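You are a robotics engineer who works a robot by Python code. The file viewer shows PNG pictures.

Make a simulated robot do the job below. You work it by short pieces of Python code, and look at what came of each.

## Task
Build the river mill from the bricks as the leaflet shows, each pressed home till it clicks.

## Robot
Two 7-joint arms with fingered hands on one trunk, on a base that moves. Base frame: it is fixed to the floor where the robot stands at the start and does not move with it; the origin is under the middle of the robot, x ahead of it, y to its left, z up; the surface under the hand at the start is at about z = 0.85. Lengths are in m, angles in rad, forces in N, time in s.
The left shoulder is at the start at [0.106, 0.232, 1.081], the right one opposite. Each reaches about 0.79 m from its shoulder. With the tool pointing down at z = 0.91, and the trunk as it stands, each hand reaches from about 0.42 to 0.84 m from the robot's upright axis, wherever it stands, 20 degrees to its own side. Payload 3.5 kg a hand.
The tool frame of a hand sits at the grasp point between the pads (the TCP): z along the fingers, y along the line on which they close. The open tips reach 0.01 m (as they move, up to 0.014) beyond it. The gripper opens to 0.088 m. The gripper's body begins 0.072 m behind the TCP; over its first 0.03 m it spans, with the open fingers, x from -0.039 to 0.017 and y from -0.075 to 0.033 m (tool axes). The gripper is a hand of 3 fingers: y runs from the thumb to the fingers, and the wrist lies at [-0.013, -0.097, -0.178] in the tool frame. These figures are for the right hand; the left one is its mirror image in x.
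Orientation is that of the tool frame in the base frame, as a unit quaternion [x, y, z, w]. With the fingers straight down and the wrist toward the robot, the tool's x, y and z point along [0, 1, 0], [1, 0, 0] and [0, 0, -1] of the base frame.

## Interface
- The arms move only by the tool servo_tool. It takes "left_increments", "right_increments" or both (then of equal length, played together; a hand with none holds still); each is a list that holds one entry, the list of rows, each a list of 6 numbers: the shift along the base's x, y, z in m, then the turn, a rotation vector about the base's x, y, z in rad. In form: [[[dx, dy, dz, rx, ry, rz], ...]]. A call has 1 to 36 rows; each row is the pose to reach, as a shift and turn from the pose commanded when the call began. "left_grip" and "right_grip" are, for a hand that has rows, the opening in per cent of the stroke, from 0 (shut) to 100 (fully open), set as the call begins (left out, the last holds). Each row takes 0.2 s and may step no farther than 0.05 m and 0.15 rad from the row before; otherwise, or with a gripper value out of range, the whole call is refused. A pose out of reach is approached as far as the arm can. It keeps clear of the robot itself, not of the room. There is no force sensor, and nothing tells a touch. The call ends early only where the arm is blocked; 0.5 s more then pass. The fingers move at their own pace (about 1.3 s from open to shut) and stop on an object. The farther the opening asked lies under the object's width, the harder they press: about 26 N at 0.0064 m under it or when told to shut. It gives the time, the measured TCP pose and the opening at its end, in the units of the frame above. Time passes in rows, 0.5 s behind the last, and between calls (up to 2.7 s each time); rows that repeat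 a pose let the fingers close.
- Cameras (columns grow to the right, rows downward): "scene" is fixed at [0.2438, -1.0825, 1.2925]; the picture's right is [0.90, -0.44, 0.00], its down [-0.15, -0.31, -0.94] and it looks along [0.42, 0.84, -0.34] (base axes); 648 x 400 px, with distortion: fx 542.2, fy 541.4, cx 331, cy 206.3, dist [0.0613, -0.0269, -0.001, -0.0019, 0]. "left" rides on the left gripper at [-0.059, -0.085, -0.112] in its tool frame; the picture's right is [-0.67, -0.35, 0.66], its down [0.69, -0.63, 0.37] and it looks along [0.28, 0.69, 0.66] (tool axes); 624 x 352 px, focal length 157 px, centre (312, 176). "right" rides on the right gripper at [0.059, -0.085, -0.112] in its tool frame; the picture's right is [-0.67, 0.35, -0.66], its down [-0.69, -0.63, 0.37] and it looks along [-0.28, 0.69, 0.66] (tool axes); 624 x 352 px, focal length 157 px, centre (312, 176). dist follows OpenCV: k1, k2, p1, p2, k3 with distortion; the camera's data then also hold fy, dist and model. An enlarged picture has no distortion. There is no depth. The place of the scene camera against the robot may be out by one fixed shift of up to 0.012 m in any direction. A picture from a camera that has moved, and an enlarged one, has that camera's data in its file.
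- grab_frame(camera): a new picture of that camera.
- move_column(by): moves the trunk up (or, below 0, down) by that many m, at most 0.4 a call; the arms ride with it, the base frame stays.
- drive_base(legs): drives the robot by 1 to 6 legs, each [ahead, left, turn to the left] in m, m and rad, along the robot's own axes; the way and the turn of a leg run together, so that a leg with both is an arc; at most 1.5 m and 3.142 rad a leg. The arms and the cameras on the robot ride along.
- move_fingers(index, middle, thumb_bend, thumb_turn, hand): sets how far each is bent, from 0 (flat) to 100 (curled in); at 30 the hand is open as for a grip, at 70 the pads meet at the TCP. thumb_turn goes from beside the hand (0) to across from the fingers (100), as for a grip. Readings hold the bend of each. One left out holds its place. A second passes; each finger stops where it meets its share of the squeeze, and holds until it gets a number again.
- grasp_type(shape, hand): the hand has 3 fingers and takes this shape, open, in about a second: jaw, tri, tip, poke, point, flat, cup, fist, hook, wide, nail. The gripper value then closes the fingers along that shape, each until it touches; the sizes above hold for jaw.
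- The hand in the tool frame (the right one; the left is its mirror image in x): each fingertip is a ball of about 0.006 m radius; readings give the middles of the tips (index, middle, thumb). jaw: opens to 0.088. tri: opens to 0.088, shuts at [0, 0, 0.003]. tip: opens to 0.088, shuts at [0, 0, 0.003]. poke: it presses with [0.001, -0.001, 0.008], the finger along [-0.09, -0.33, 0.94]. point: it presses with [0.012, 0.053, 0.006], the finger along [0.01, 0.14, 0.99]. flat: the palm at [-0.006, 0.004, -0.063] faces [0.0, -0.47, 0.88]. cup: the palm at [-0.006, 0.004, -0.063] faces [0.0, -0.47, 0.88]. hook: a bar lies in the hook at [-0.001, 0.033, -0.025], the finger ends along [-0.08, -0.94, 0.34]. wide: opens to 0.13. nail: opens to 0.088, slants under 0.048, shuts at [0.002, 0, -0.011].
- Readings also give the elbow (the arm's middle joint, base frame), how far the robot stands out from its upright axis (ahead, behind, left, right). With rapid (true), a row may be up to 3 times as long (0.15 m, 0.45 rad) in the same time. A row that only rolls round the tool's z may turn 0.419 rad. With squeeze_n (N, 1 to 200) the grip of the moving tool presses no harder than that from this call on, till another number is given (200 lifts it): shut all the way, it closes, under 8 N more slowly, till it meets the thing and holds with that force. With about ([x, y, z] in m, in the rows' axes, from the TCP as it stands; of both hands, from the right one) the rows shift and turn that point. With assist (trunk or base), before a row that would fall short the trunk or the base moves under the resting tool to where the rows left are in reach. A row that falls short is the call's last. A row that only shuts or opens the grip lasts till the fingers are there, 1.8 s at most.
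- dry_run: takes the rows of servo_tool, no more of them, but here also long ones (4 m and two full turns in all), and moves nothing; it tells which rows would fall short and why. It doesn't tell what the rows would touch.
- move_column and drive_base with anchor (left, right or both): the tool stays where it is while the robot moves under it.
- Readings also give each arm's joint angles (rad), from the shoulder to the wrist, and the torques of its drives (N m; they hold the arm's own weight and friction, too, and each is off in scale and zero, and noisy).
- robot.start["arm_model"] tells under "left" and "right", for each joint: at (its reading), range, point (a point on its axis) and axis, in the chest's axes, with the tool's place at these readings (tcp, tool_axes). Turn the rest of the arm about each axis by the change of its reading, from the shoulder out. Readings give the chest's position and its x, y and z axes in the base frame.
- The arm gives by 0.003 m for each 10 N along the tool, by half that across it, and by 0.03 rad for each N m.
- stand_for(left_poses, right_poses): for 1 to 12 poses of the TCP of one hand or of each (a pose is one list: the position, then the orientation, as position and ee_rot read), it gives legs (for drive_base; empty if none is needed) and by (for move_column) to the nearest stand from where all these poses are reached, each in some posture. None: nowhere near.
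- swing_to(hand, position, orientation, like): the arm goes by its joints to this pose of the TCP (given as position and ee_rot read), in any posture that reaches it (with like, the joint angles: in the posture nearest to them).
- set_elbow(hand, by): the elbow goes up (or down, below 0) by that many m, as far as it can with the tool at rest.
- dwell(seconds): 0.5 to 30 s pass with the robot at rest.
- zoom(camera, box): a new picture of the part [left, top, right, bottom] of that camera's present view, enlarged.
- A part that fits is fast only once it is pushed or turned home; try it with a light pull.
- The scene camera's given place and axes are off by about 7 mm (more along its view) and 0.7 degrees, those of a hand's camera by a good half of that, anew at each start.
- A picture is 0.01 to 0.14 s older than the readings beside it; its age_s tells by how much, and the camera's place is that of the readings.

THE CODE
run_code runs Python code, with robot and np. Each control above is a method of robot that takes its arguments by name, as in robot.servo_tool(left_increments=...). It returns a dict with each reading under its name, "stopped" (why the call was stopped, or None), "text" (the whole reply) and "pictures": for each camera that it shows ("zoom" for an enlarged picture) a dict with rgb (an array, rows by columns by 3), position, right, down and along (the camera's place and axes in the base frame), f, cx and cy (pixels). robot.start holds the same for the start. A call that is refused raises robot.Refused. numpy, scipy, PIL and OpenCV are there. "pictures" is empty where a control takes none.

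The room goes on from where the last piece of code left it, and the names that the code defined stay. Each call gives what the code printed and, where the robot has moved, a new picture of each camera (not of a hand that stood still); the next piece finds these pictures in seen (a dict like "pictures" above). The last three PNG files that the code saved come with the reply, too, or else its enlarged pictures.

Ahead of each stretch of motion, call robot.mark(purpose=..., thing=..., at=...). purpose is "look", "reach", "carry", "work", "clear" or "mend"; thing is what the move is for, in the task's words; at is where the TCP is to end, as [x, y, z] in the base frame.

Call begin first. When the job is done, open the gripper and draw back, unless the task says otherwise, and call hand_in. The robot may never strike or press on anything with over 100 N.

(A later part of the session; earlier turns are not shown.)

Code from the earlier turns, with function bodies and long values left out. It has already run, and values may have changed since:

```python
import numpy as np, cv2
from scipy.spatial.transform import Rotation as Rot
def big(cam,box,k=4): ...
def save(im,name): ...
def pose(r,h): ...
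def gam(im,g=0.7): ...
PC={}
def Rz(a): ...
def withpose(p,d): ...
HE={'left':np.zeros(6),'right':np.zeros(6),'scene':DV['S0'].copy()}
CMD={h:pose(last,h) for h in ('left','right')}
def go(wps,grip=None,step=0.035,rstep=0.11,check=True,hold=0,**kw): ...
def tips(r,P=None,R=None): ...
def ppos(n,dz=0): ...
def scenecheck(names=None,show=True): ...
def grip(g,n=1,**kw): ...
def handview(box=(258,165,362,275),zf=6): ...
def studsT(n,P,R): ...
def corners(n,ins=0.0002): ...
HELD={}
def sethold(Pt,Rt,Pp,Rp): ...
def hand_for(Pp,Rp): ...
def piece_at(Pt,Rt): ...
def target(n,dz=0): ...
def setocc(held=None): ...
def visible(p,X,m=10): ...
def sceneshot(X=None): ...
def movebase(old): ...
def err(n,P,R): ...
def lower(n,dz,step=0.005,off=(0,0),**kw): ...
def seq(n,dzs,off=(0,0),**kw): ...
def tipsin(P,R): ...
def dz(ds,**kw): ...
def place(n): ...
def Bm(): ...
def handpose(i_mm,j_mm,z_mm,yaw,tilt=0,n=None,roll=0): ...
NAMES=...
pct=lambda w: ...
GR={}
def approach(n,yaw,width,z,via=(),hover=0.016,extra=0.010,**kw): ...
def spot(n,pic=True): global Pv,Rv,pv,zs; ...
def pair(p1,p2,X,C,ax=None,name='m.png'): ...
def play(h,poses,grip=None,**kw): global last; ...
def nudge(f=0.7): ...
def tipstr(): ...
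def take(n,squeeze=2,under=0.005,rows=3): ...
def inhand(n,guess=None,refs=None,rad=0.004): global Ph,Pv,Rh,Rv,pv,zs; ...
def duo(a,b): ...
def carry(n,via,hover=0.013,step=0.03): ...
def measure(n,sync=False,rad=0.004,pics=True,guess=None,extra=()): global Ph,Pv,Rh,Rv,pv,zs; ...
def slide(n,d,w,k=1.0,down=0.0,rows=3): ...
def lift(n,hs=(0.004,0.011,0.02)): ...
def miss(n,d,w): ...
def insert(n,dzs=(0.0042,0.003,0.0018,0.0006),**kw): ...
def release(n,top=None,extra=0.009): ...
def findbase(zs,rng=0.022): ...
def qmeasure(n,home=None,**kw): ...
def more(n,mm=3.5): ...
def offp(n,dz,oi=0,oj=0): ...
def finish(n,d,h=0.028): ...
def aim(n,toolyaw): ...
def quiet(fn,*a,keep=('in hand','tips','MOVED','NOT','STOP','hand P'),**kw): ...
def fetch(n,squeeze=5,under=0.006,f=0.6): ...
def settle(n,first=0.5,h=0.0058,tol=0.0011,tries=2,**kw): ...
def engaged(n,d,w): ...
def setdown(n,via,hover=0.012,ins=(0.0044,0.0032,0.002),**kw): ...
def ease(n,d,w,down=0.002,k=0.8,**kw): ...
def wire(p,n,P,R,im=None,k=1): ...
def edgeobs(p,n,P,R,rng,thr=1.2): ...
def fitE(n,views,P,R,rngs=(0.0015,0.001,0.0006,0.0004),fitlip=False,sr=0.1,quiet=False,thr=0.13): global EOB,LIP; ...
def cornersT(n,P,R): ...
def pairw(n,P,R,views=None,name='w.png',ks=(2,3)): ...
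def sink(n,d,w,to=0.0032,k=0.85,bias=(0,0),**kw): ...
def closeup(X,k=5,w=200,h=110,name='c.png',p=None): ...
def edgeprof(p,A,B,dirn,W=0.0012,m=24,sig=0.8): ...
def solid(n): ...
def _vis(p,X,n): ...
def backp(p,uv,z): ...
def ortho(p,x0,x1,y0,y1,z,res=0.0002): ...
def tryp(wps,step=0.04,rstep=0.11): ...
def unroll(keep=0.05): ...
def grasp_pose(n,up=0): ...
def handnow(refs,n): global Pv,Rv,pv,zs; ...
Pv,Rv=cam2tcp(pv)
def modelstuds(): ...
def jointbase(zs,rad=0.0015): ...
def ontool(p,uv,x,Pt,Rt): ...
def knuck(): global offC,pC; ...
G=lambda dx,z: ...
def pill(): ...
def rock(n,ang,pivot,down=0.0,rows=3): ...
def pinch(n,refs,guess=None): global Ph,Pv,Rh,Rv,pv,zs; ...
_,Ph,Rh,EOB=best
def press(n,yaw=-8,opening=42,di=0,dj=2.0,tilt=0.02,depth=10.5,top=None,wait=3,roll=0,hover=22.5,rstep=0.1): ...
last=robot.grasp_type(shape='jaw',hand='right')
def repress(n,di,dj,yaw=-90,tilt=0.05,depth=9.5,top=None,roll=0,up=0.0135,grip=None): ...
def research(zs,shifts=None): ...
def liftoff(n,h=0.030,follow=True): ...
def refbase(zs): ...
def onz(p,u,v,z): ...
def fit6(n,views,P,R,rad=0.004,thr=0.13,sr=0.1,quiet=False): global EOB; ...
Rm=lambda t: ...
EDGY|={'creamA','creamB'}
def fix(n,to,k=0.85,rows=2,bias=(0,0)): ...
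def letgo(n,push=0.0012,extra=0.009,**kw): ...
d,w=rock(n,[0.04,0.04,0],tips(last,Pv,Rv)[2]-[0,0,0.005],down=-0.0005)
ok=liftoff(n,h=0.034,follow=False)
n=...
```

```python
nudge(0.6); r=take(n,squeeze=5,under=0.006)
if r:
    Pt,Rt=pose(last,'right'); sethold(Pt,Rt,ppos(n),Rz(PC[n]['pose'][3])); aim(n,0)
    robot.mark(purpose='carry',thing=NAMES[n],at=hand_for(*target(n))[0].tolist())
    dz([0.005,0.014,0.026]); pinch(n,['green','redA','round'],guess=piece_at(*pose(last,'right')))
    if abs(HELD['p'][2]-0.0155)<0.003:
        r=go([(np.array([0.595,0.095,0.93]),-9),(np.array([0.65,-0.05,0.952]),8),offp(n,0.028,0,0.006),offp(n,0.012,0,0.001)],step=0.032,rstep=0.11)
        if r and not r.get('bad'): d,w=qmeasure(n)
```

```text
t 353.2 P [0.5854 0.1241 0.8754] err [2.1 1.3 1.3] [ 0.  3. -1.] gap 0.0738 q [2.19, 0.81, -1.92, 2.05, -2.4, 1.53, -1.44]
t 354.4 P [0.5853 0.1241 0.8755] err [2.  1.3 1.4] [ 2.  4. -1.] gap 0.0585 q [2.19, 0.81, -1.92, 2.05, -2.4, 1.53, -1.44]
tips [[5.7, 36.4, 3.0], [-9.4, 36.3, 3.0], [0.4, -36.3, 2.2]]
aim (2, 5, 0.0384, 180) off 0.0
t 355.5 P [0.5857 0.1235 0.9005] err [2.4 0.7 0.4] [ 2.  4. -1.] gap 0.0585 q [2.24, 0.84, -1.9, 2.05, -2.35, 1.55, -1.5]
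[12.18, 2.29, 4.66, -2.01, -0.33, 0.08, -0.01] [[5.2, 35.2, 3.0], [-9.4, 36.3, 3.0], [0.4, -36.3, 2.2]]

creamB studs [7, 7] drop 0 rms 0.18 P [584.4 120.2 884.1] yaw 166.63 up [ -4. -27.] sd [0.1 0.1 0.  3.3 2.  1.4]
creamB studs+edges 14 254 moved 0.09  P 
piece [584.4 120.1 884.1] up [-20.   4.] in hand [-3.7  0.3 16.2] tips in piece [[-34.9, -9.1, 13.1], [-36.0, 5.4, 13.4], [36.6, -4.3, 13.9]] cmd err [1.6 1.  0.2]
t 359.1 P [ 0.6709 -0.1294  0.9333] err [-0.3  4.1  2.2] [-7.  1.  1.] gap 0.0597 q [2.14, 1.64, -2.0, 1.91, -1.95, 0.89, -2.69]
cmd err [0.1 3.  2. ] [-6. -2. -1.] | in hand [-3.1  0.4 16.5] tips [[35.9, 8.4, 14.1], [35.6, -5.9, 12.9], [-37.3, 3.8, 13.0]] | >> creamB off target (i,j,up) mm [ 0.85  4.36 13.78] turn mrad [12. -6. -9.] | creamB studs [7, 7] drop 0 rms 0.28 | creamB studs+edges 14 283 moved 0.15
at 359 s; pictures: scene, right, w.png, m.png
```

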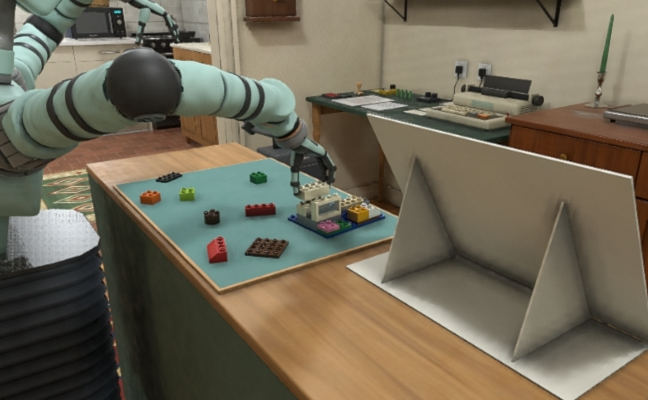

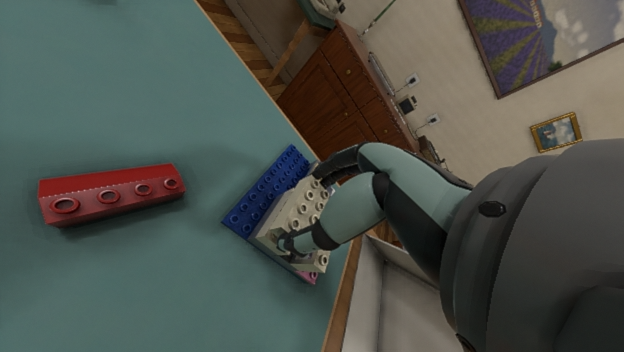

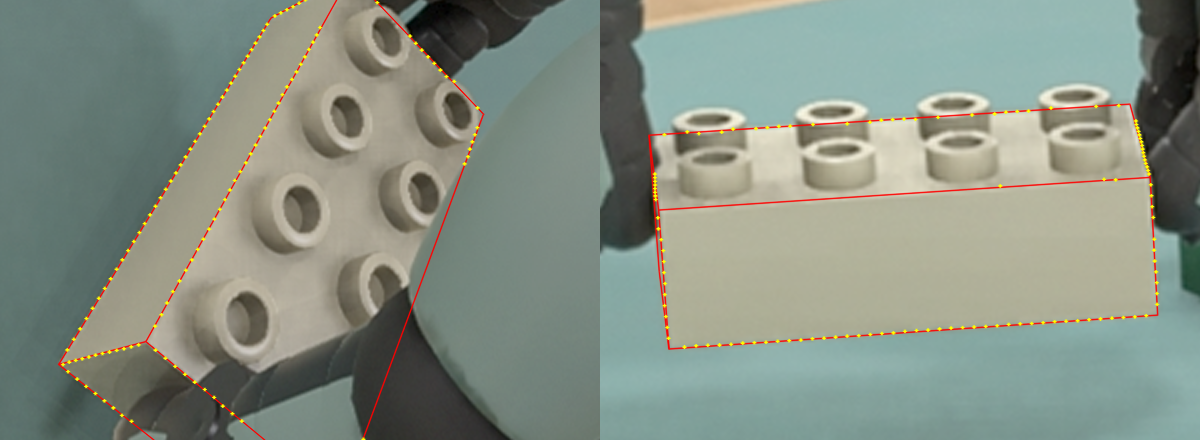

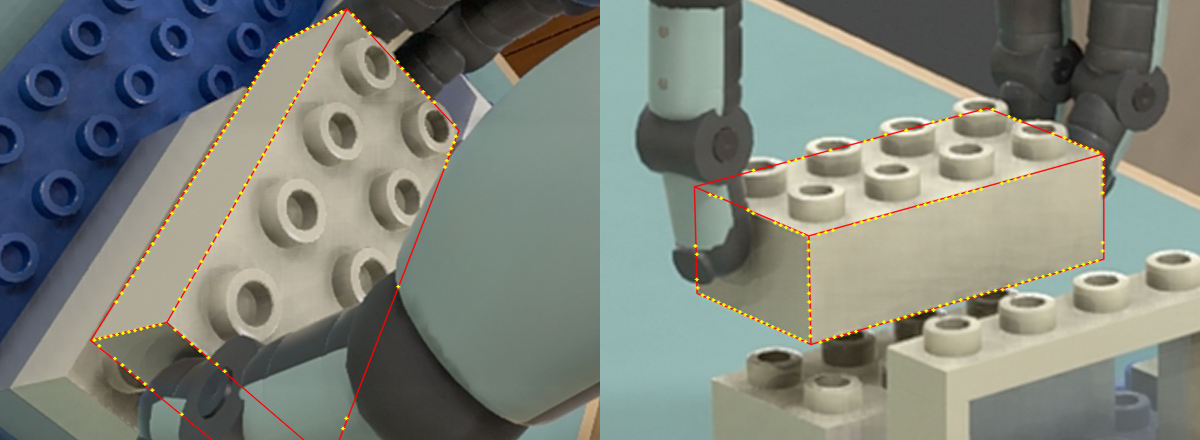

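```python
nudge(0.5); go([offp(n,0.008),offp(n,0.0052)],step=0.004,rstep=0.03,check=False); d,w=qmeasure(n)
```

```text
t 360.0 P [ 0.6729 -0.1349  0.9258] err [ 1.3 -0.2  1.3] [7. 1. 1.] gap 0.0597 q [2.12, 1.64, -2.0, 1.9, -1.95, 0.86, -2.71]
cmd err [ 1.4 -0.3  0.7] [ 6.  0. -0.] | in hand [-3.1  0.4 16.6] tips [[35.8, 8.9, 14.0], [35.7, -5.5, 12.9], [-37.3, 3.6, 13.2]] | >> creamB off target (i,j,up) mm [ 1.41 -0.62  5.78] turn mrad [ 6. -1. -0.] | creamB studs [7, 7] drop 0 rms 0.31 | creamB studs+edges 14 257 moved 0.28
at 360 s; pictures: scene, right, m.png
```

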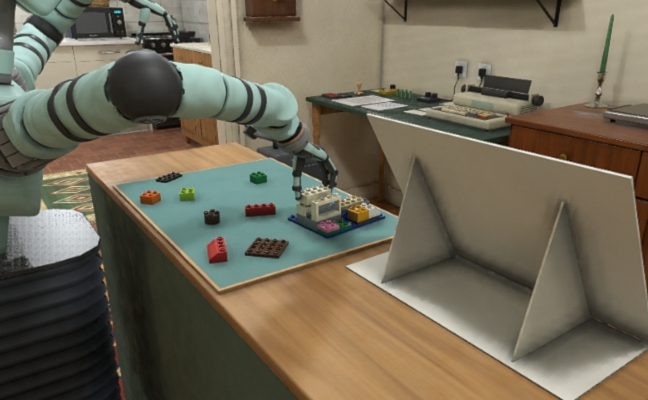

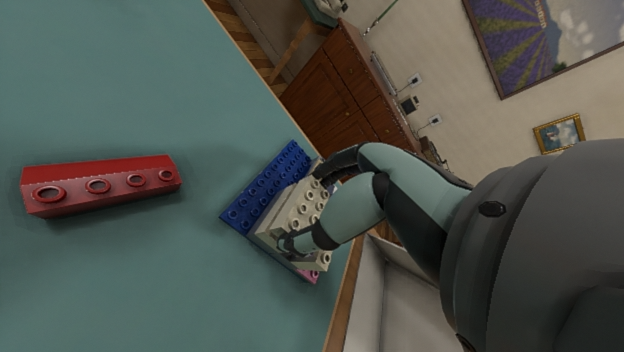

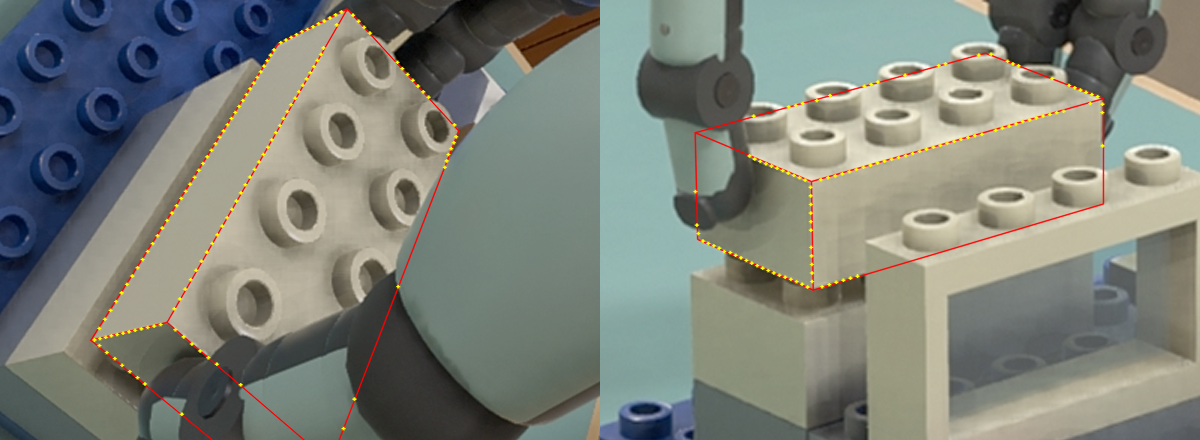

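```python
d,w=sink(n,d,w,to=0.0039,k=0.8)
```

```text
t 360.9 P [ 0.6711 -0.1342  0.923 ] err [0.8 0.3 0.4] [ 6. -1.  1.] gap 0.0601 q [2.12, 1.64, -2.0, 1.91, -1.96, 0.86, -2.7]
cmd err [ 0.8 -0.4  0.2] [ 7. -0. -0.] | in hand [-3.2  0.8 16.5] tips [[35.4, 8.9, 13.9], [35.3, -5.4, 12.8], [-36.9, 3.7, 12.9]] | >> creamB off target (i,j,up) mm [ 0.07 -0.1   3.49] turn mrad [ 9. -2.  0.] | creamB studs [7, 7] drop 0 rms 0.2 | creamB studs+edges 14 258 moved 0.2
at 361 s; pictures: scene, m.png
```

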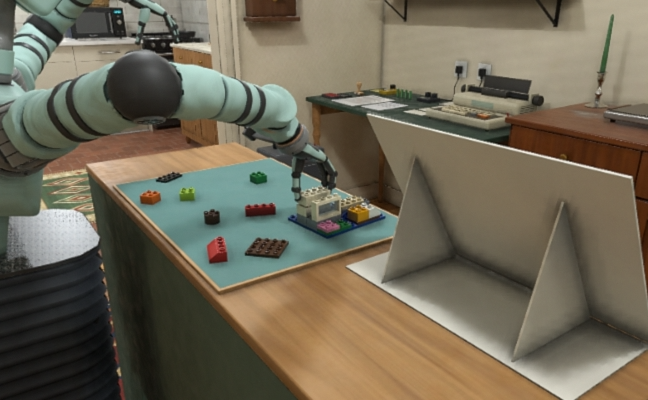

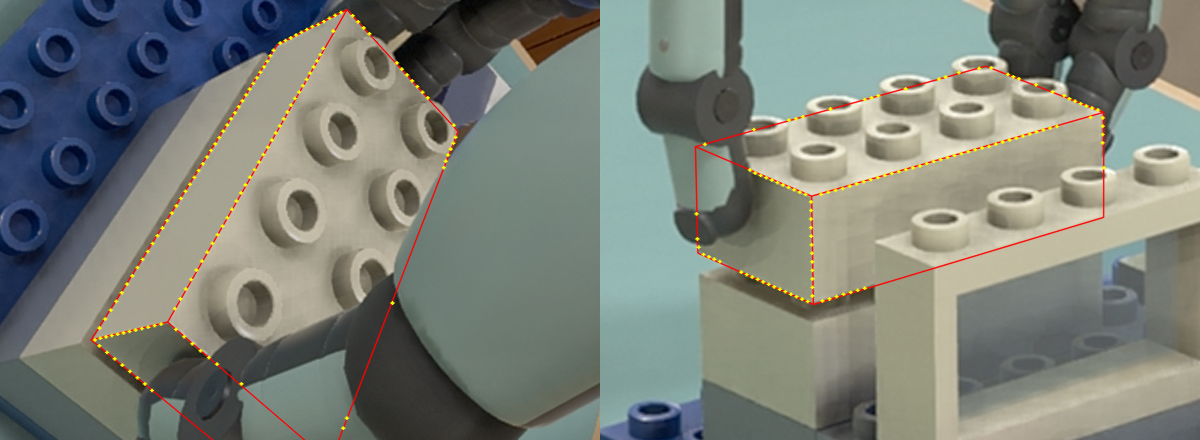

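```python
d,w=letgo(n,push=0.0008)
if engaged(n,d,w):
    nudge(0.7); d,w=press(n,yaw=-8,opening=42,dj=1.8,tilt=-0.005,roll=0.02,depth=10,wait=3,hover=23)
```

```text
t 361.2 P [ 0.6712 -0.1344  0.9227] err [0.9 0.1 0.9] [ 6. -1.  1.] gap 0.06 q [2.12, 1.64, -2.0, 1.91, -1.96, 0.86, -2.7]
t 363.5 P [ 0.6707 -0.1349  0.9448] err [ 0.4 -0.4 -0.3] [7. 1. 0.] gap 0.0707 q [2.15, 1.66, -1.97, 1.89, -1.92, 0.92, -2.76]
cmd err [ 1.5 -0.9 -1.2] [ 6. -1. -1.] | in hand [-1.7  0.4 37.7] tips [[41.5, 8.7, 34.3], [40.2, -6.8, 34.7], [-42.5, 2.8, 36.3]] | >> creamB off target (i,j,up) mm [ 0.09 -0.05  3.34] turn mrad [ 5. -1.  1.] | creamB studs [7, 8] drop 0 rms 0.11 | creamB studs+edges 15 323 moved 0.21 
t 366.0 P [ 0.6723 -0.1346  0.9343] err [-0.   1.9 10.2] [-7. -8.  4.] gap 0.0367 q [2.16, 1.63, -2.02, 1.9, -2.01, 0.92, -2.53]
torque q1 -1.64
cmd err [ 0.8  1.8 11.4] [-7. -7.  1.] | in hand [-3.8 -0.7 32.5] tips [[25.4, 5.0, 29.5], [23.6, -10.4, 29.6], [-22.7, 5.6, 29.6]] | >> creamB off target (i,j,up) mm [0.12 0.06 0.04] turn mrad [-13.   0.  -1.] | creamB studs [4, 6] drop 0 rms 0.12 | creamB studs+edges 10 237 moved 0.24 
tips [[25.4, 5.0, 29.5], [23.6, -10.4, 29.6], [-22.7, 5.6, 29.6]]
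at 366 s; pictures: scene, right, m.png
```

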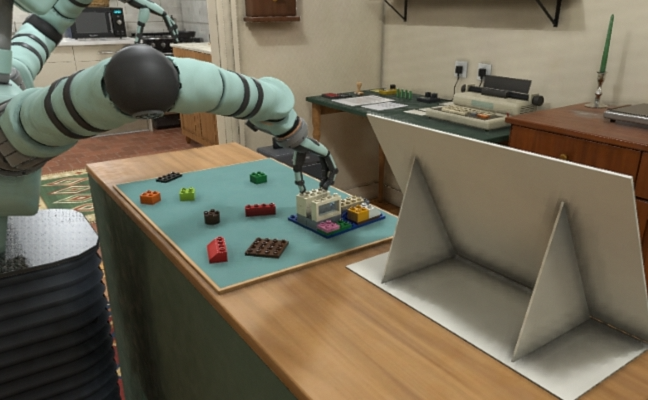

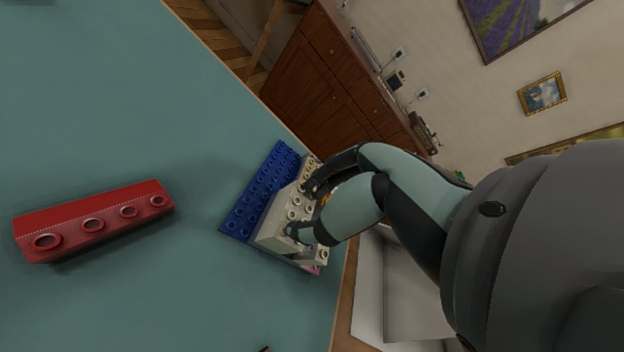

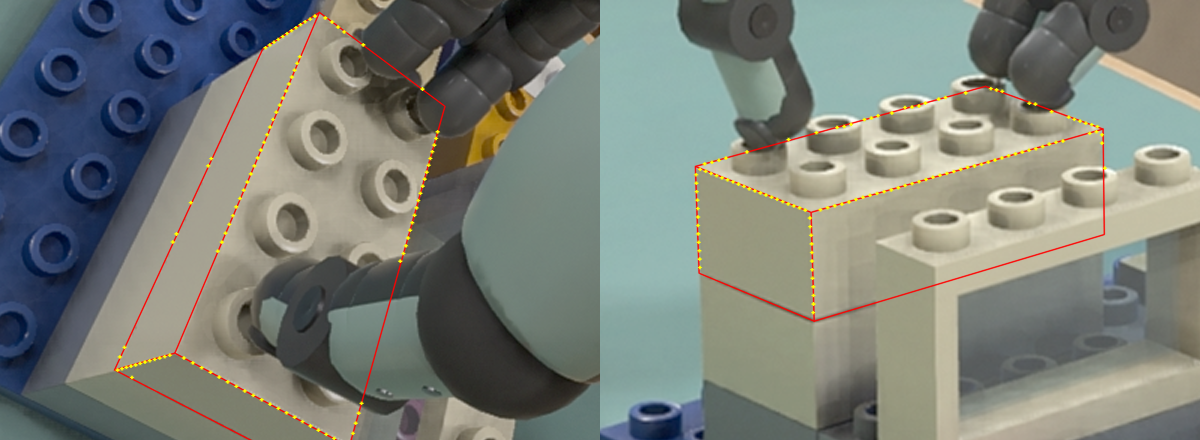

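```python
P0,R0=CMD['right']; CMD['right']=(P0+Bm()[:,1]*0.0,R0)
def rock(n,ang,pivot,down=0.0,rows=3,shift=(0,0)):
    P0,R0=CMD['right']; c=P0+(pivot-Pv); ps=[]
    for t in np.linspace(0,1,rows+1)[1:]:
        Q=Rot.from_rotvec(Bm()@np.array(ang)*t).as_matrix(); ps.append((c+Q@(P0-c)+t*Bm()@np.r_[shift,-down],Q@R0))
    r=play('right',ps); print('torque q1',r['right_joint torques'][0]); o=qmeasure(n,home=0.0001); print(((tips(last,Pv,Rv)-Ph)@Bm()*1000).round(1).tolist()); return o
d,w=rock(n,[0.06,0,0],tips(last,Pv,Rv)[2]-[0,0,0.006],down=0.0,shift=(0,-0.002))
```

```text
t 367.1 P [ 0.6752 -0.137   0.9369] err [ 2.2  1.9 12.9] [ -6. -14.   2.] gap 0.036 q [2.14, 1.65, -2.0, 1.88, -1.92, 0.87, -2.58]
torque q1 -3.09
cmd err [ 1.3  1.9 11.8] [ -7. -13.   3.] | in hand [-3.3 -1.5 32.9] tips [[25.9, 2.7, 30.2], [23.9, -9.8, 29.6], [-22.7, 5.8, 30.1]] | >> creamB off target (i,j,up) mm [ 0.15 -0.   -0.19] turn mrad [ 2.  1. -0.] | creamB studs [4, 6] drop 0 rms 0.23 | creamB studs+edges 10 228 moved 0.26 
[[25.9, 2.7, 30.2], [23.9, -9.8, 29.6], [-22.7, 5.8, 30.1]]
at 367 s; pictures: scene, right, m.png
```

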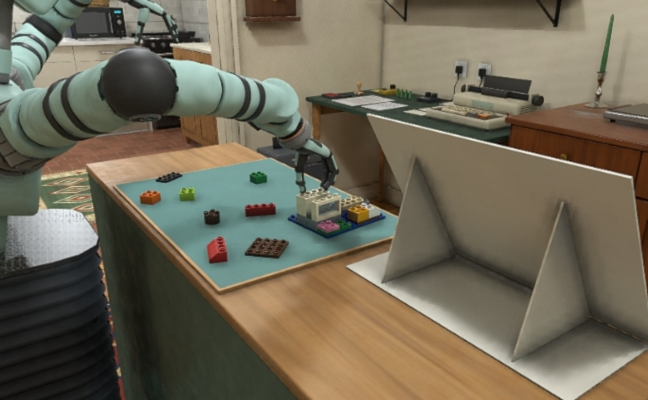

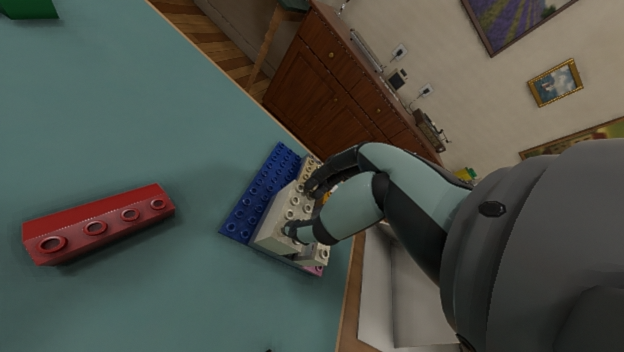

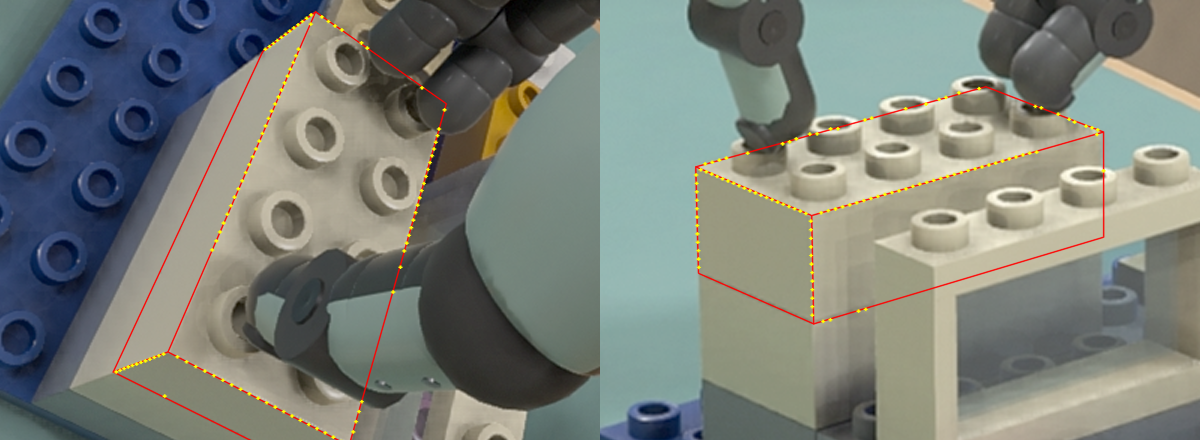

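```python
ok=liftoff(n,h=0.034,follow=False); print(PC['base']['pose'],ok)
n='brown44'; EDGY.add(n); print(np.degrees(PC[n]['pose'][3]))
if ok or abs(err('creamB',Ph,Rh)[0][2])<0.00025:
    place('creamB')
    r=approach(n,-38,0.064,0.0092,via=[(np.array([0.61,-0.165,0.96]),-14)],hover=0.014,extra=0.010,dx=0.0013,dy=0.0004,tilt=0.015)
    if r and not r.get('bad'): spot(n)
```

```text
t 368.8 P [ 0.6728 -0.1387  0.9579] err [-0.2  0.2 -0.1] [-1.  0.  3.] gap 0.0376 q [2.18, 1.67, -1.97, 1.86, -1.87, 0.96, -2.66]
cmd err [ 0.9 -0.2  0.8] [-3. -2.  0.] | in hand [-3.2 -0.2 56. ] tips [[24.9, 0.7, 52.9], [23.3, -13.1, 51.8], [-24.0, 2.6, 52.8]] | >> creamB off target (i,j,up) mm [ 0.08  0.07 -0.19] turn mrad [ 1.  0. -0.] | creamB studs [7, 8] drop 0 rms 0.12 | creamB studs+edges 15 268 moved 0.22 
NOT HOME
[ 0.72325811 -0.14177004  0.85813154  0.25172724] False
-127.99642687166792
>> creamB off target (i,j,up) mm [ 0.08  0.07 -0.19] turn mrad [ 1.  0. -0.]
t 371.2 P [ 0.5444 -0.2138  0.8818] err [0.8 2.3 0.5] [-6. -2.  1.] gap 0.0741 q [2.05, 1.93, -2.04, 2.39, -2.7, 1.57, -1.8]
right fit {'pink': 3, 'window': 4, 'redB': 4, 'brown44': 13} drop 0 rms 0.21 d [-0.1 -0.2  0.9 -1.  -0.2 -0.3]
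brown44 studs [13, 16] drop 0 rms 0.2 pose [ 542.5 -216.9  858.1] -127.98
hand P [ 543.5 -214.6  881.8] yaw -37.97 tilt mrad [-14.5 -12.2] | cmd err [-0.1  1.5  0.4] [-5. -0.  0.]
tips vs piece (tool x,y,-up) [[7.7, 42.8, -20.0], [-6.7, 41.1, -19.5], [2.5, -43.4, -20.9]]
at 371 s; pictures: scene, right, m.png
```

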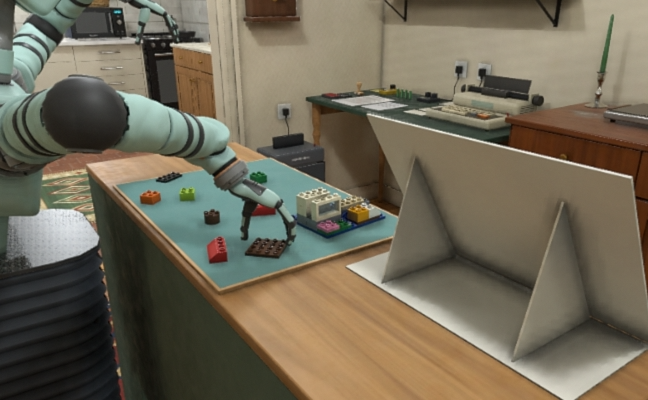

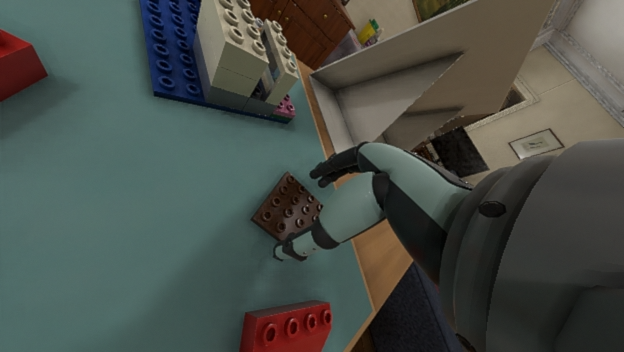

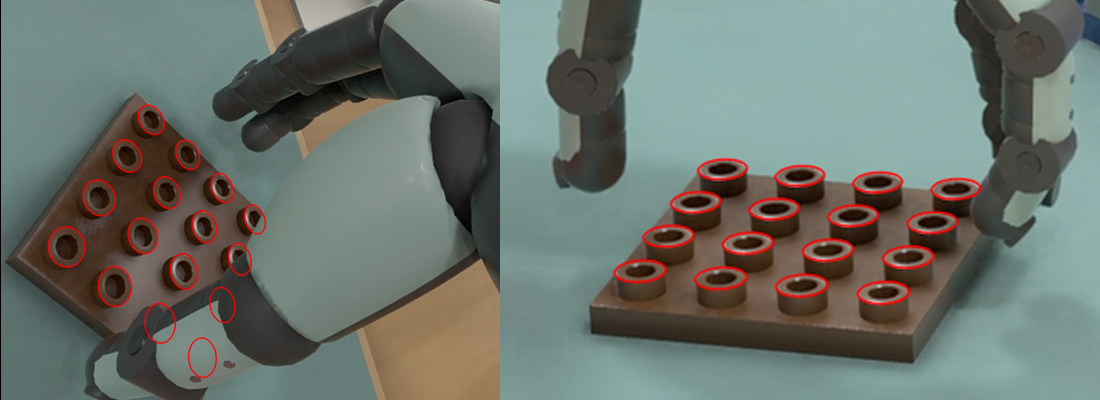

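```python
GR[n].update(z=0.0098,tilt=0.024,dx=0.0012); nudge(0.6); r=go([grasp_pose(n,0)],step=0.007,rstep=0.04); print(r['right_joint torques'])
r=play('right',[CMD['right']]*4,pct(0.059),squeeze_n=2.5); print(tipstr(),r['right_joint torques'])
refs=['redB','pink','window','greyB','greyA']; pinch(n,refs)
```

```text
t 372.0 P [ 0.5427 -0.2163  0.8687] err [-0.9 -0.1  0.8] [2. 8. 1.] gap 0.0741 q [2.01, 1.92, -2.06, 2.39, -2.73, 1.53, -1.74]
[5.03, -0.12, 4.45, -0.42, -0.28, 0.02, -0.03]
t 373.6 P [ 0.5427 -0.2163  0.869 ] err [-0.9 -0.1  1.1] [2. 8. 1.] gap 0.061 q [2.02, 1.92, -2.06, 2.39, -2.73, 1.54, -1.75]
[[4.8, 37.2, 3.3], [-9.5, 36.5, 3.3], [0.2, -37.3, 2.7]] [5.06, -0.68, 4.58, -0.29, -0.28, -0.02, -0.02]

brown44 studs [11, 16] drop 0 rms 0.18 P [ 543.1 -217.2  858.1] yaw -128.66 up [1. 1.] sd [0.  0.  0.  1.  1.1 0.7]
brown44 studs+edges 27 264 moved 0.16  P 
piece [ 543.1 -217.3  858.1] up [6. 0.] in hand [-1.   1.  10.1] tips in piece [[-6.3, 36.0, 7.5], [8.0, 35.5, 7.5], [-0.7, -38.4, 6.7]] cmd err [-0.8  0.5  0.2]
at 374 s; pictures: scene, right, w.png
```

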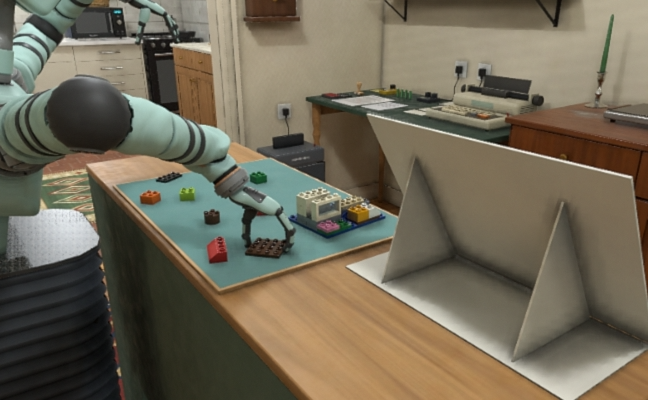

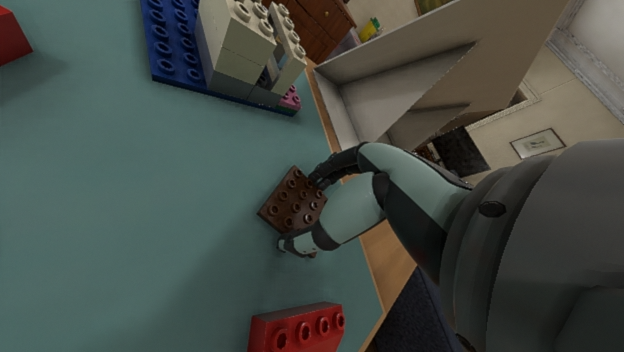

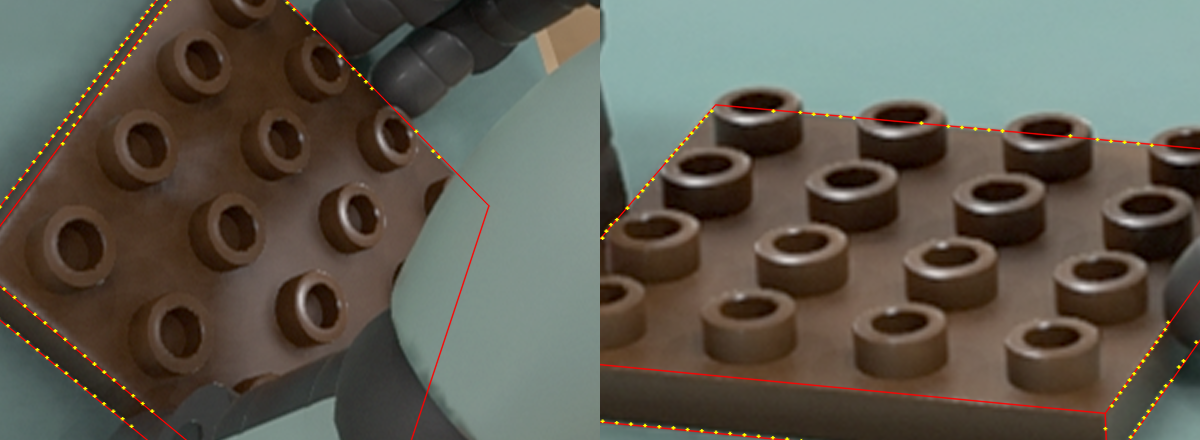

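```python
r=dz([-0.0016,-0.0034]); pinch(n,refs); pairw(n,Ph,Rh,ks=(1.3,1.7)); print(last['right_finger_gap'])
```

```text
t 374.3 P [ 0.5428 -0.2158  0.8682] err [-0.8  0.4  3.7] [4. 9. 3.] gap 0.0597 q [2.01, 1.91, -2.06, 2.38, -2.72, 1.52, -1.74]
[2.71, -1.27, 2.03, 0.55, 0.77, 0.04, -0.09] [[4.8, 37.2, 3.3], [-9.5, 36.5, 3.3], [-0.2, -36.6, 1.8]]

brown44 studs [11, 16] drop 0 rms 0.14 P [ 543.  -217.   858.1] yaw -128.73 up [1. 1.] sd [0.  0.  0.  1.  1.1 0.7]
brown44 studs+edges 27 270 moved 0.16  P 
piece [ 543.  -217.2  858.1] up [ 6. -0.] in hand [-1.5  1.1  9.4] tips in piece [[-6.8, 35.9, 6.7], [7.5, 35.4, 6.6], [-0.8, -37.8, 7.1]] cmd err [-0.6  1.   2.9]
0.0597
at 374 s; pictures: scene, w.png
```

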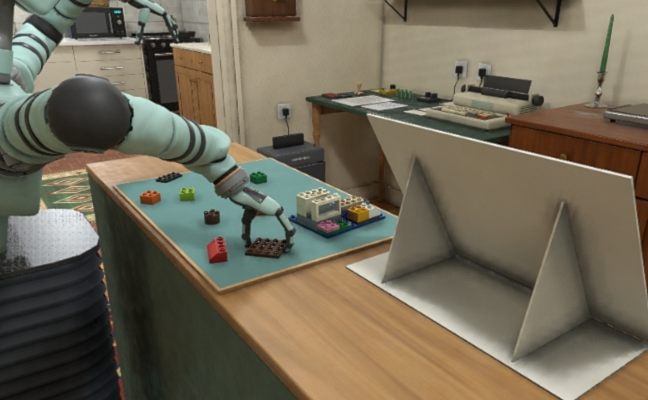

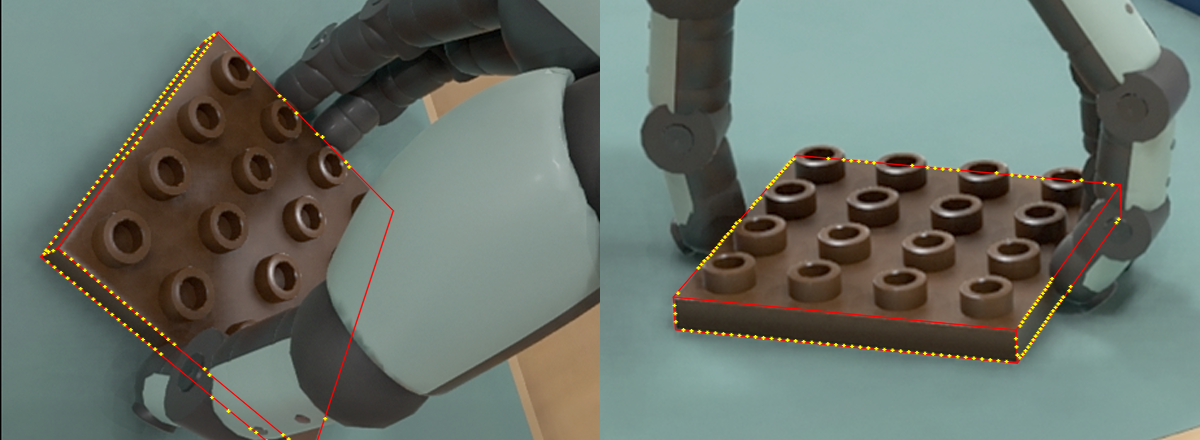

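```python
aim(n,-90); robot.mark(purpose='carry',thing=NAMES[n],at=hand_for(*target(n))[0].tolist())
r=dz([0.004,0.013]); pinch(n,refs,guess=(Ph+[0,0,0.009],Rh)); pairw(n,Ph,Rh,ks=(1.3,1.7)); print(last['right_finger_gap'])
```

```text
aim (2, 4, 0.0576, 180) off 0.8
t 375.8 P [ 0.5428 -0.2169  0.8773] err [-0.8 -0.7 -0.2] [1. 1. 1.] gap 0.0555 q [2.02, 1.94, -2.04, 2.4, -2.72, 1.55, -1.78]
[4.92, -0.55, 4.56, -0.36, -0.37, -0.03, 0.01] [[4.9, 34.1, 3.3], [-8.3, 32.1, 2.6], [0.6, -33.6, 2.4]]

brown44 studs [11, 14] drop 0 rms 0.13 P [ 541.9 -218.7  858.1] yaw -130.81 up [0. 1.] sd [0.  0.  0.  1.1 1.3 0.7]
brown44 studs+edges 25 306 moved 0.14  P 
piece [ 542.  -218.8  858.1] up [-1. -5.] in hand [-2.3  0.6 19. ] tips in piece [[-8.9, 32.8, 16.3], [4.4, 31.5, 16.9], [-1.2, -34.6, 16.0]] cmd err [-1.  -0.1 -0.4]
0.0555
at 376 s; pictures: scene, right, w.png
```

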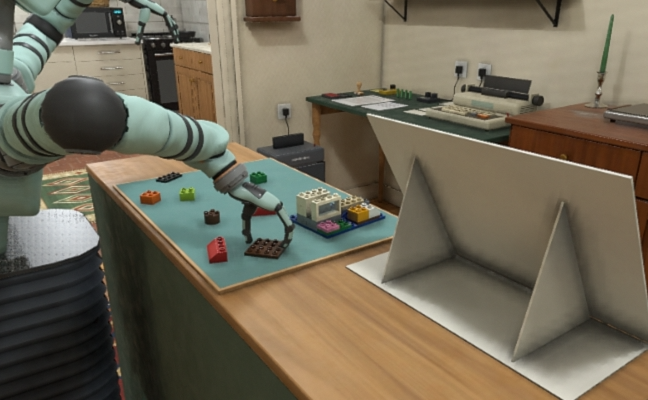

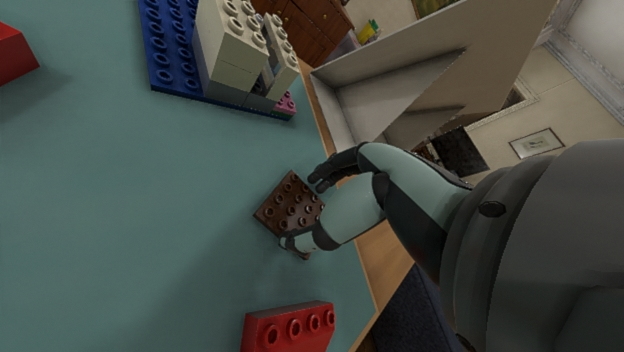

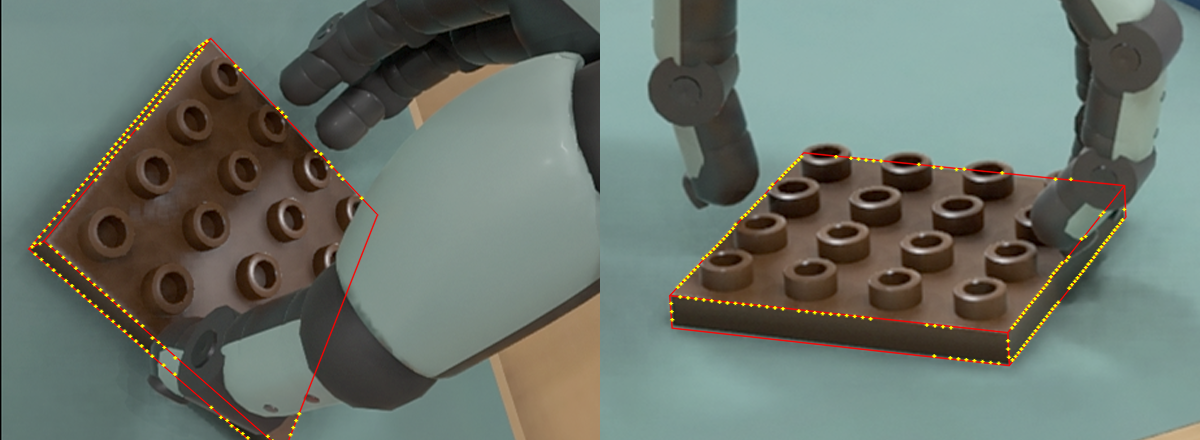

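```python
PC[n]['pose']=np.r_[Ph[:2],0.85813,np.arctan2(Rh[1,0],Rh[0,0])]
v=withpose(big('scene',[190,215,450,330],5),HE['scene']); save(cv2.resize(gam(v['rgb']),None,fx=0.9,fy=0.9),'s.png'); vS=v
a=ortho(v,0.36,0.80,-0.46,-0.12,0.8581,res=0.0005)
for x in np.arange(0.40,0.80,0.05): r_=int((0.80-x)/0.0005); cv2.line(a,(0,r_),(680,r_),(255,0,0),1); cv2.putText(a,'%.2f'%x,(2,r_-3),0,0.45,(255,0,0))
for y in np.arange(-0.45,-0.12,0.05): c_=int((-0.12-y)/0.0005); cv2.line(a,(c_,0),(c_,880),(255,0,0),1); cv2.putText(a,'%.2f'%y,(c_+2,12),0,0.45,(255,0,0))
save(a,'o.png')
```

```text
at 376 s; pictures: s.png, o.png
```

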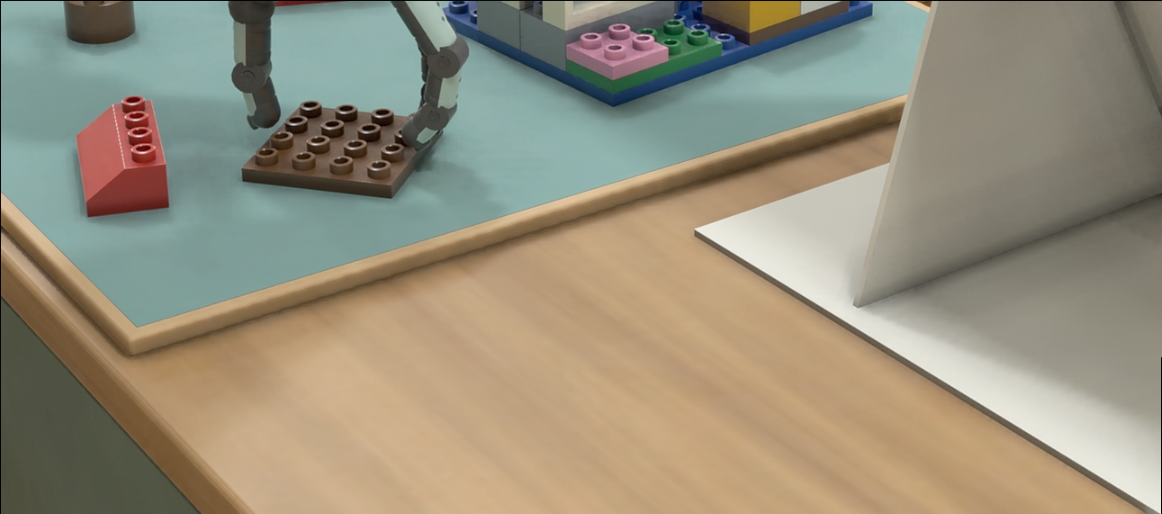

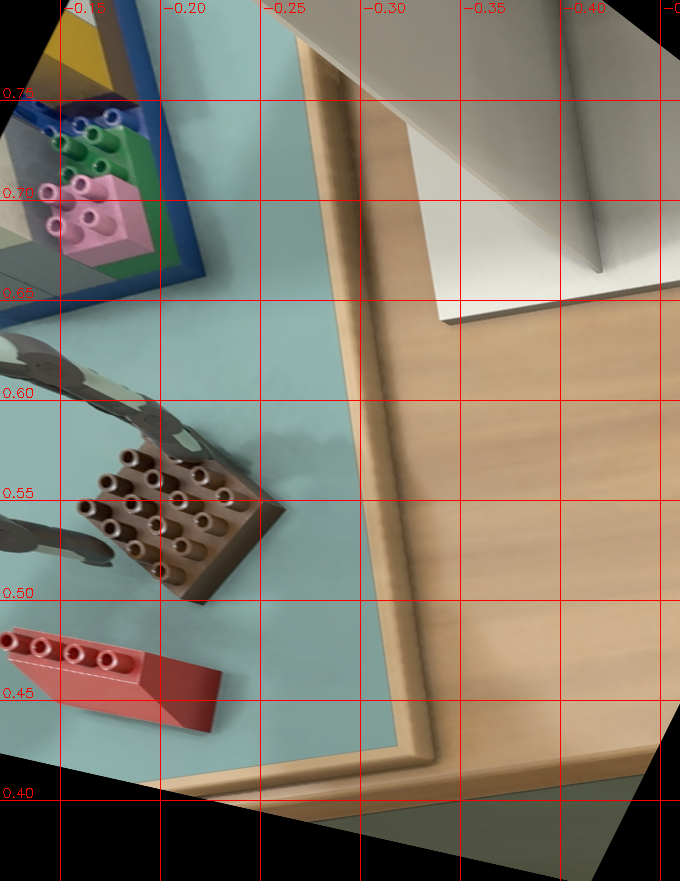

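```python
e1=backp(vS,np.array([400,250])/0.9,0.8581); 
# mat's inner edge from the picture
A=np.array([0.50,-0.3078,0.8581]); B_=np.array([0.62,-0.2903,0.8581]); ne=np.array([np.sin(np.radians(8.3)),-np.cos(np.radians(8.3)),0])
pr=edgeprof(vS,A,B_,ne,W=0.003,m=8); print(pr.round(2))
A=A+ne*pr[:3].mean()/1000; B_=B_+ne*pr[-3:].mean()/1000; te=(B_-A)/np.linalg.norm(B_-A); ne=np.array([te[1],-te[0],0]); EDGE=A+ne*0.008
print('edge',EDGE,np.degrees(np.arctan2(te[1],te[0])),'plate is inboard by',-(ppos(n)-EDGE)@ne)
GR[n].update(yaw=-41,z=0.0103,tilt=0.02); robot.mark(purpose='mend',thing=NAMES[n],at=(ppos(n,0.01)+ne*(0.004-(ppos(n)-EDGE)@ne)).tolist())
nudge(0.5); play('right',[grasp_pose(n,0.009),grasp_pose(n,0.008),grasp_pose(n,0.003),grasp_pose(n,0)],pct(0.074),squeeze_n=200)
r=play('right',[CMD['right']]*3,pct(0.0595),squeeze_n=3); print(tipstr(),r['right_joint torques'])
P0,R0=CMD['right']; L=-(ppos(n)-EDGE)@ne-0.012
r=go([(P0+ne*L,Rz(np.radians(10))@R0)],step=0.014,rstep=0.05)
pinch(n,refs,guess=(ppos(n)+ne*L,Rz(PC[n]['pose'][3]+np.radians(10)))); pairw(n,Ph,Rh,ks=(1.3,1.7)); print('outboard',(Ph-EDGE)@ne,last['right_joint torques'])
```

```text
[0.61 0.59 0.65 0.73 0.77 0.82 0.84 0.9 ]
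edge [ 0.5012279 -0.3163289  0.8581   ] 8.18424531701847 plate is inboard by 0.09075053437183966
t 377.0 P [ 0.5445 -0.2196  0.8688] err [ 1.5 -1.5  0.4] [5. 3. 4.] gap 0.0724 q [2.0, 1.91, -2.04, 2.38, -2.72, 1.56, -1.72]
t 378.7 P [ 0.544  -0.2203  0.8695] err [ 1.  -2.2  1.1] [5. 3. 4.] gap 0.0577 q [2.0, 1.91, -2.04, 2.38, -2.72, 1.56, -1.73]
[[5.5, 35.5, 2.7], [-9.3, 36.8, 3.6], [0.1, -36.6, 1.3]] [4.48, -0.32, 4.38, -0.43, -0.13, 0.06, -0.02]
t 380.6 P [ 0.555  -0.2961  0.8707] err [ 0.7 -0.   2.3] [ 1.  5. -2.] gap 0.0586 q [1.98, 2.12, -2.05, 2.2, -2.56, 1.19, -2.05]

brown44 studs [11, 12] drop 0 rms 0.16 P [ 550.2 -300.5  858. ] yaw -123.12 up [-0. -0.] sd [0.  0.  0.  1.4 1.2 0.8]
brown44 studs+edges 23 129 moved 0.07  P 
piece [ 550.2 -300.5  858. ] up [-2. -1.] in hand [-6.8 -1.8 11.3] tips in piece [[-13.2, 34.9, 9.4], [0.9, 37.0, 9.2], [-5.7, -37.2, 8.8]] cmd err [0.9 0.6 0.8]
outboard -0.008676353333399603 [2.85, -0.78, 4.78, -1.51, -0.46, -0.11, -0.11]
at 381 s; pictures: scene, right, w.png
```

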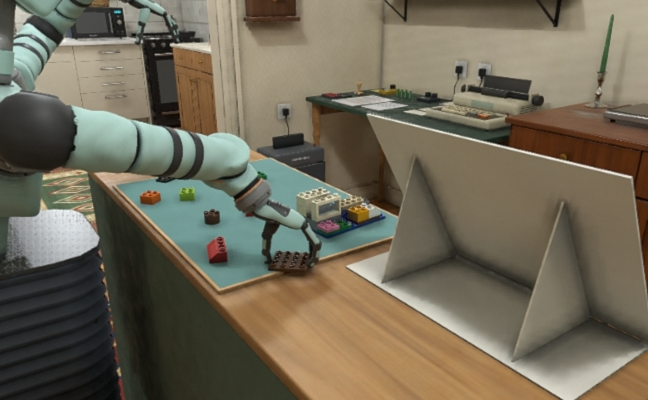

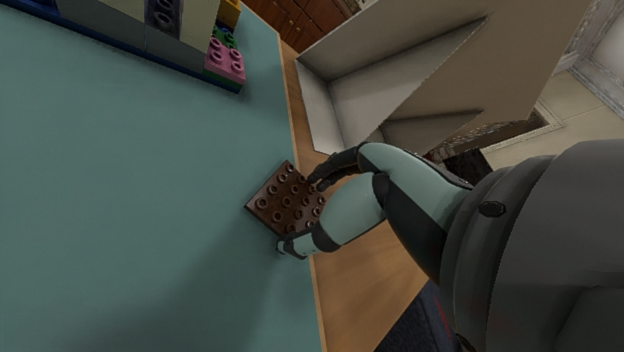

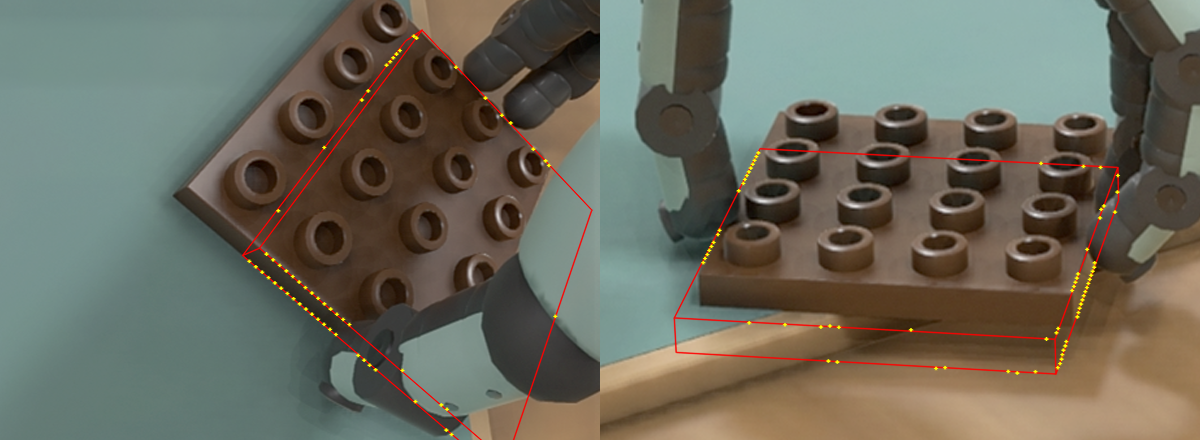

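```python
pinch(n,refs,guess=(Ph+Rv[:,0]*0.016,Rh)); o_=(Ph-EDGE)@ne; print('outboard',o_)
P0,R0=CMD['right']; L=0.003-o_+0.0015
r=go([(P0+ne*L-[0,0,0.0015],Rz(np.radians(1.5))@R0)],step=0.008,rstep=0.05)
pinch(n,refs,guess=(Ph+ne*(L-0.002),Rh)); pairw(n,Ph,Rh,ks=(1.3,1.7)); print('outboard',(Ph-EDGE)@ne,last['right_joint torques'])
```

```text
brown44 studs [15, 16] drop 0 rms 0.17 P [ 558.9 -287.1  858. ] yaw -123.15 up [0. 1.] sd [0.  0.  0.  0.9 1.  0.6]
brown44 studs+edges 31 286 moved 0.19  P 
piece [ 559.  -287.2  857.9] up [2. 4.] in hand [ 9.1 -1.1 11.4] tips in piece [[2.9, 34.8, 9.7], [17.1, 36.9, 9.5], [10.2, -37.3, 8.7]] cmd err [0.8 0.6 0.9]
outboard -0.020603402648997786
t 381.8 P [ 0.5582 -0.3211  0.8675] err [ 0.4 -0.2  0.6] [4. 0. 0.] gap 0.0574 q [1.96, 2.15, -2.05, 2.14, -2.48, 1.08, -2.13]

brown44 studs [14, 16] drop 0 rms 0.4 P [ 564.6 -311.   857.1] yaw -119.48 up [  23. -158.] sd [0.  0.  0.  1.  1.  0.8]
brown44 studs+edges 31 303 moved 0.34  P 
piece [ 564.7 -311.1  856.9] up [-126.   99.] in hand [11.8  1.  10.9] tips in piece [[5.6, 31.4, 13.1], [19.8, 32.9, 14.7], [10.5, -38.4, 5.6]] cmd err [0.1 0.1 0.8]
outboard 0.0038967105200981072 [2.7, -0.98, 4.99, -0.7, -0.32, -0.1, 0.0]
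at 382 s; pictures: scene, right, w.png
```

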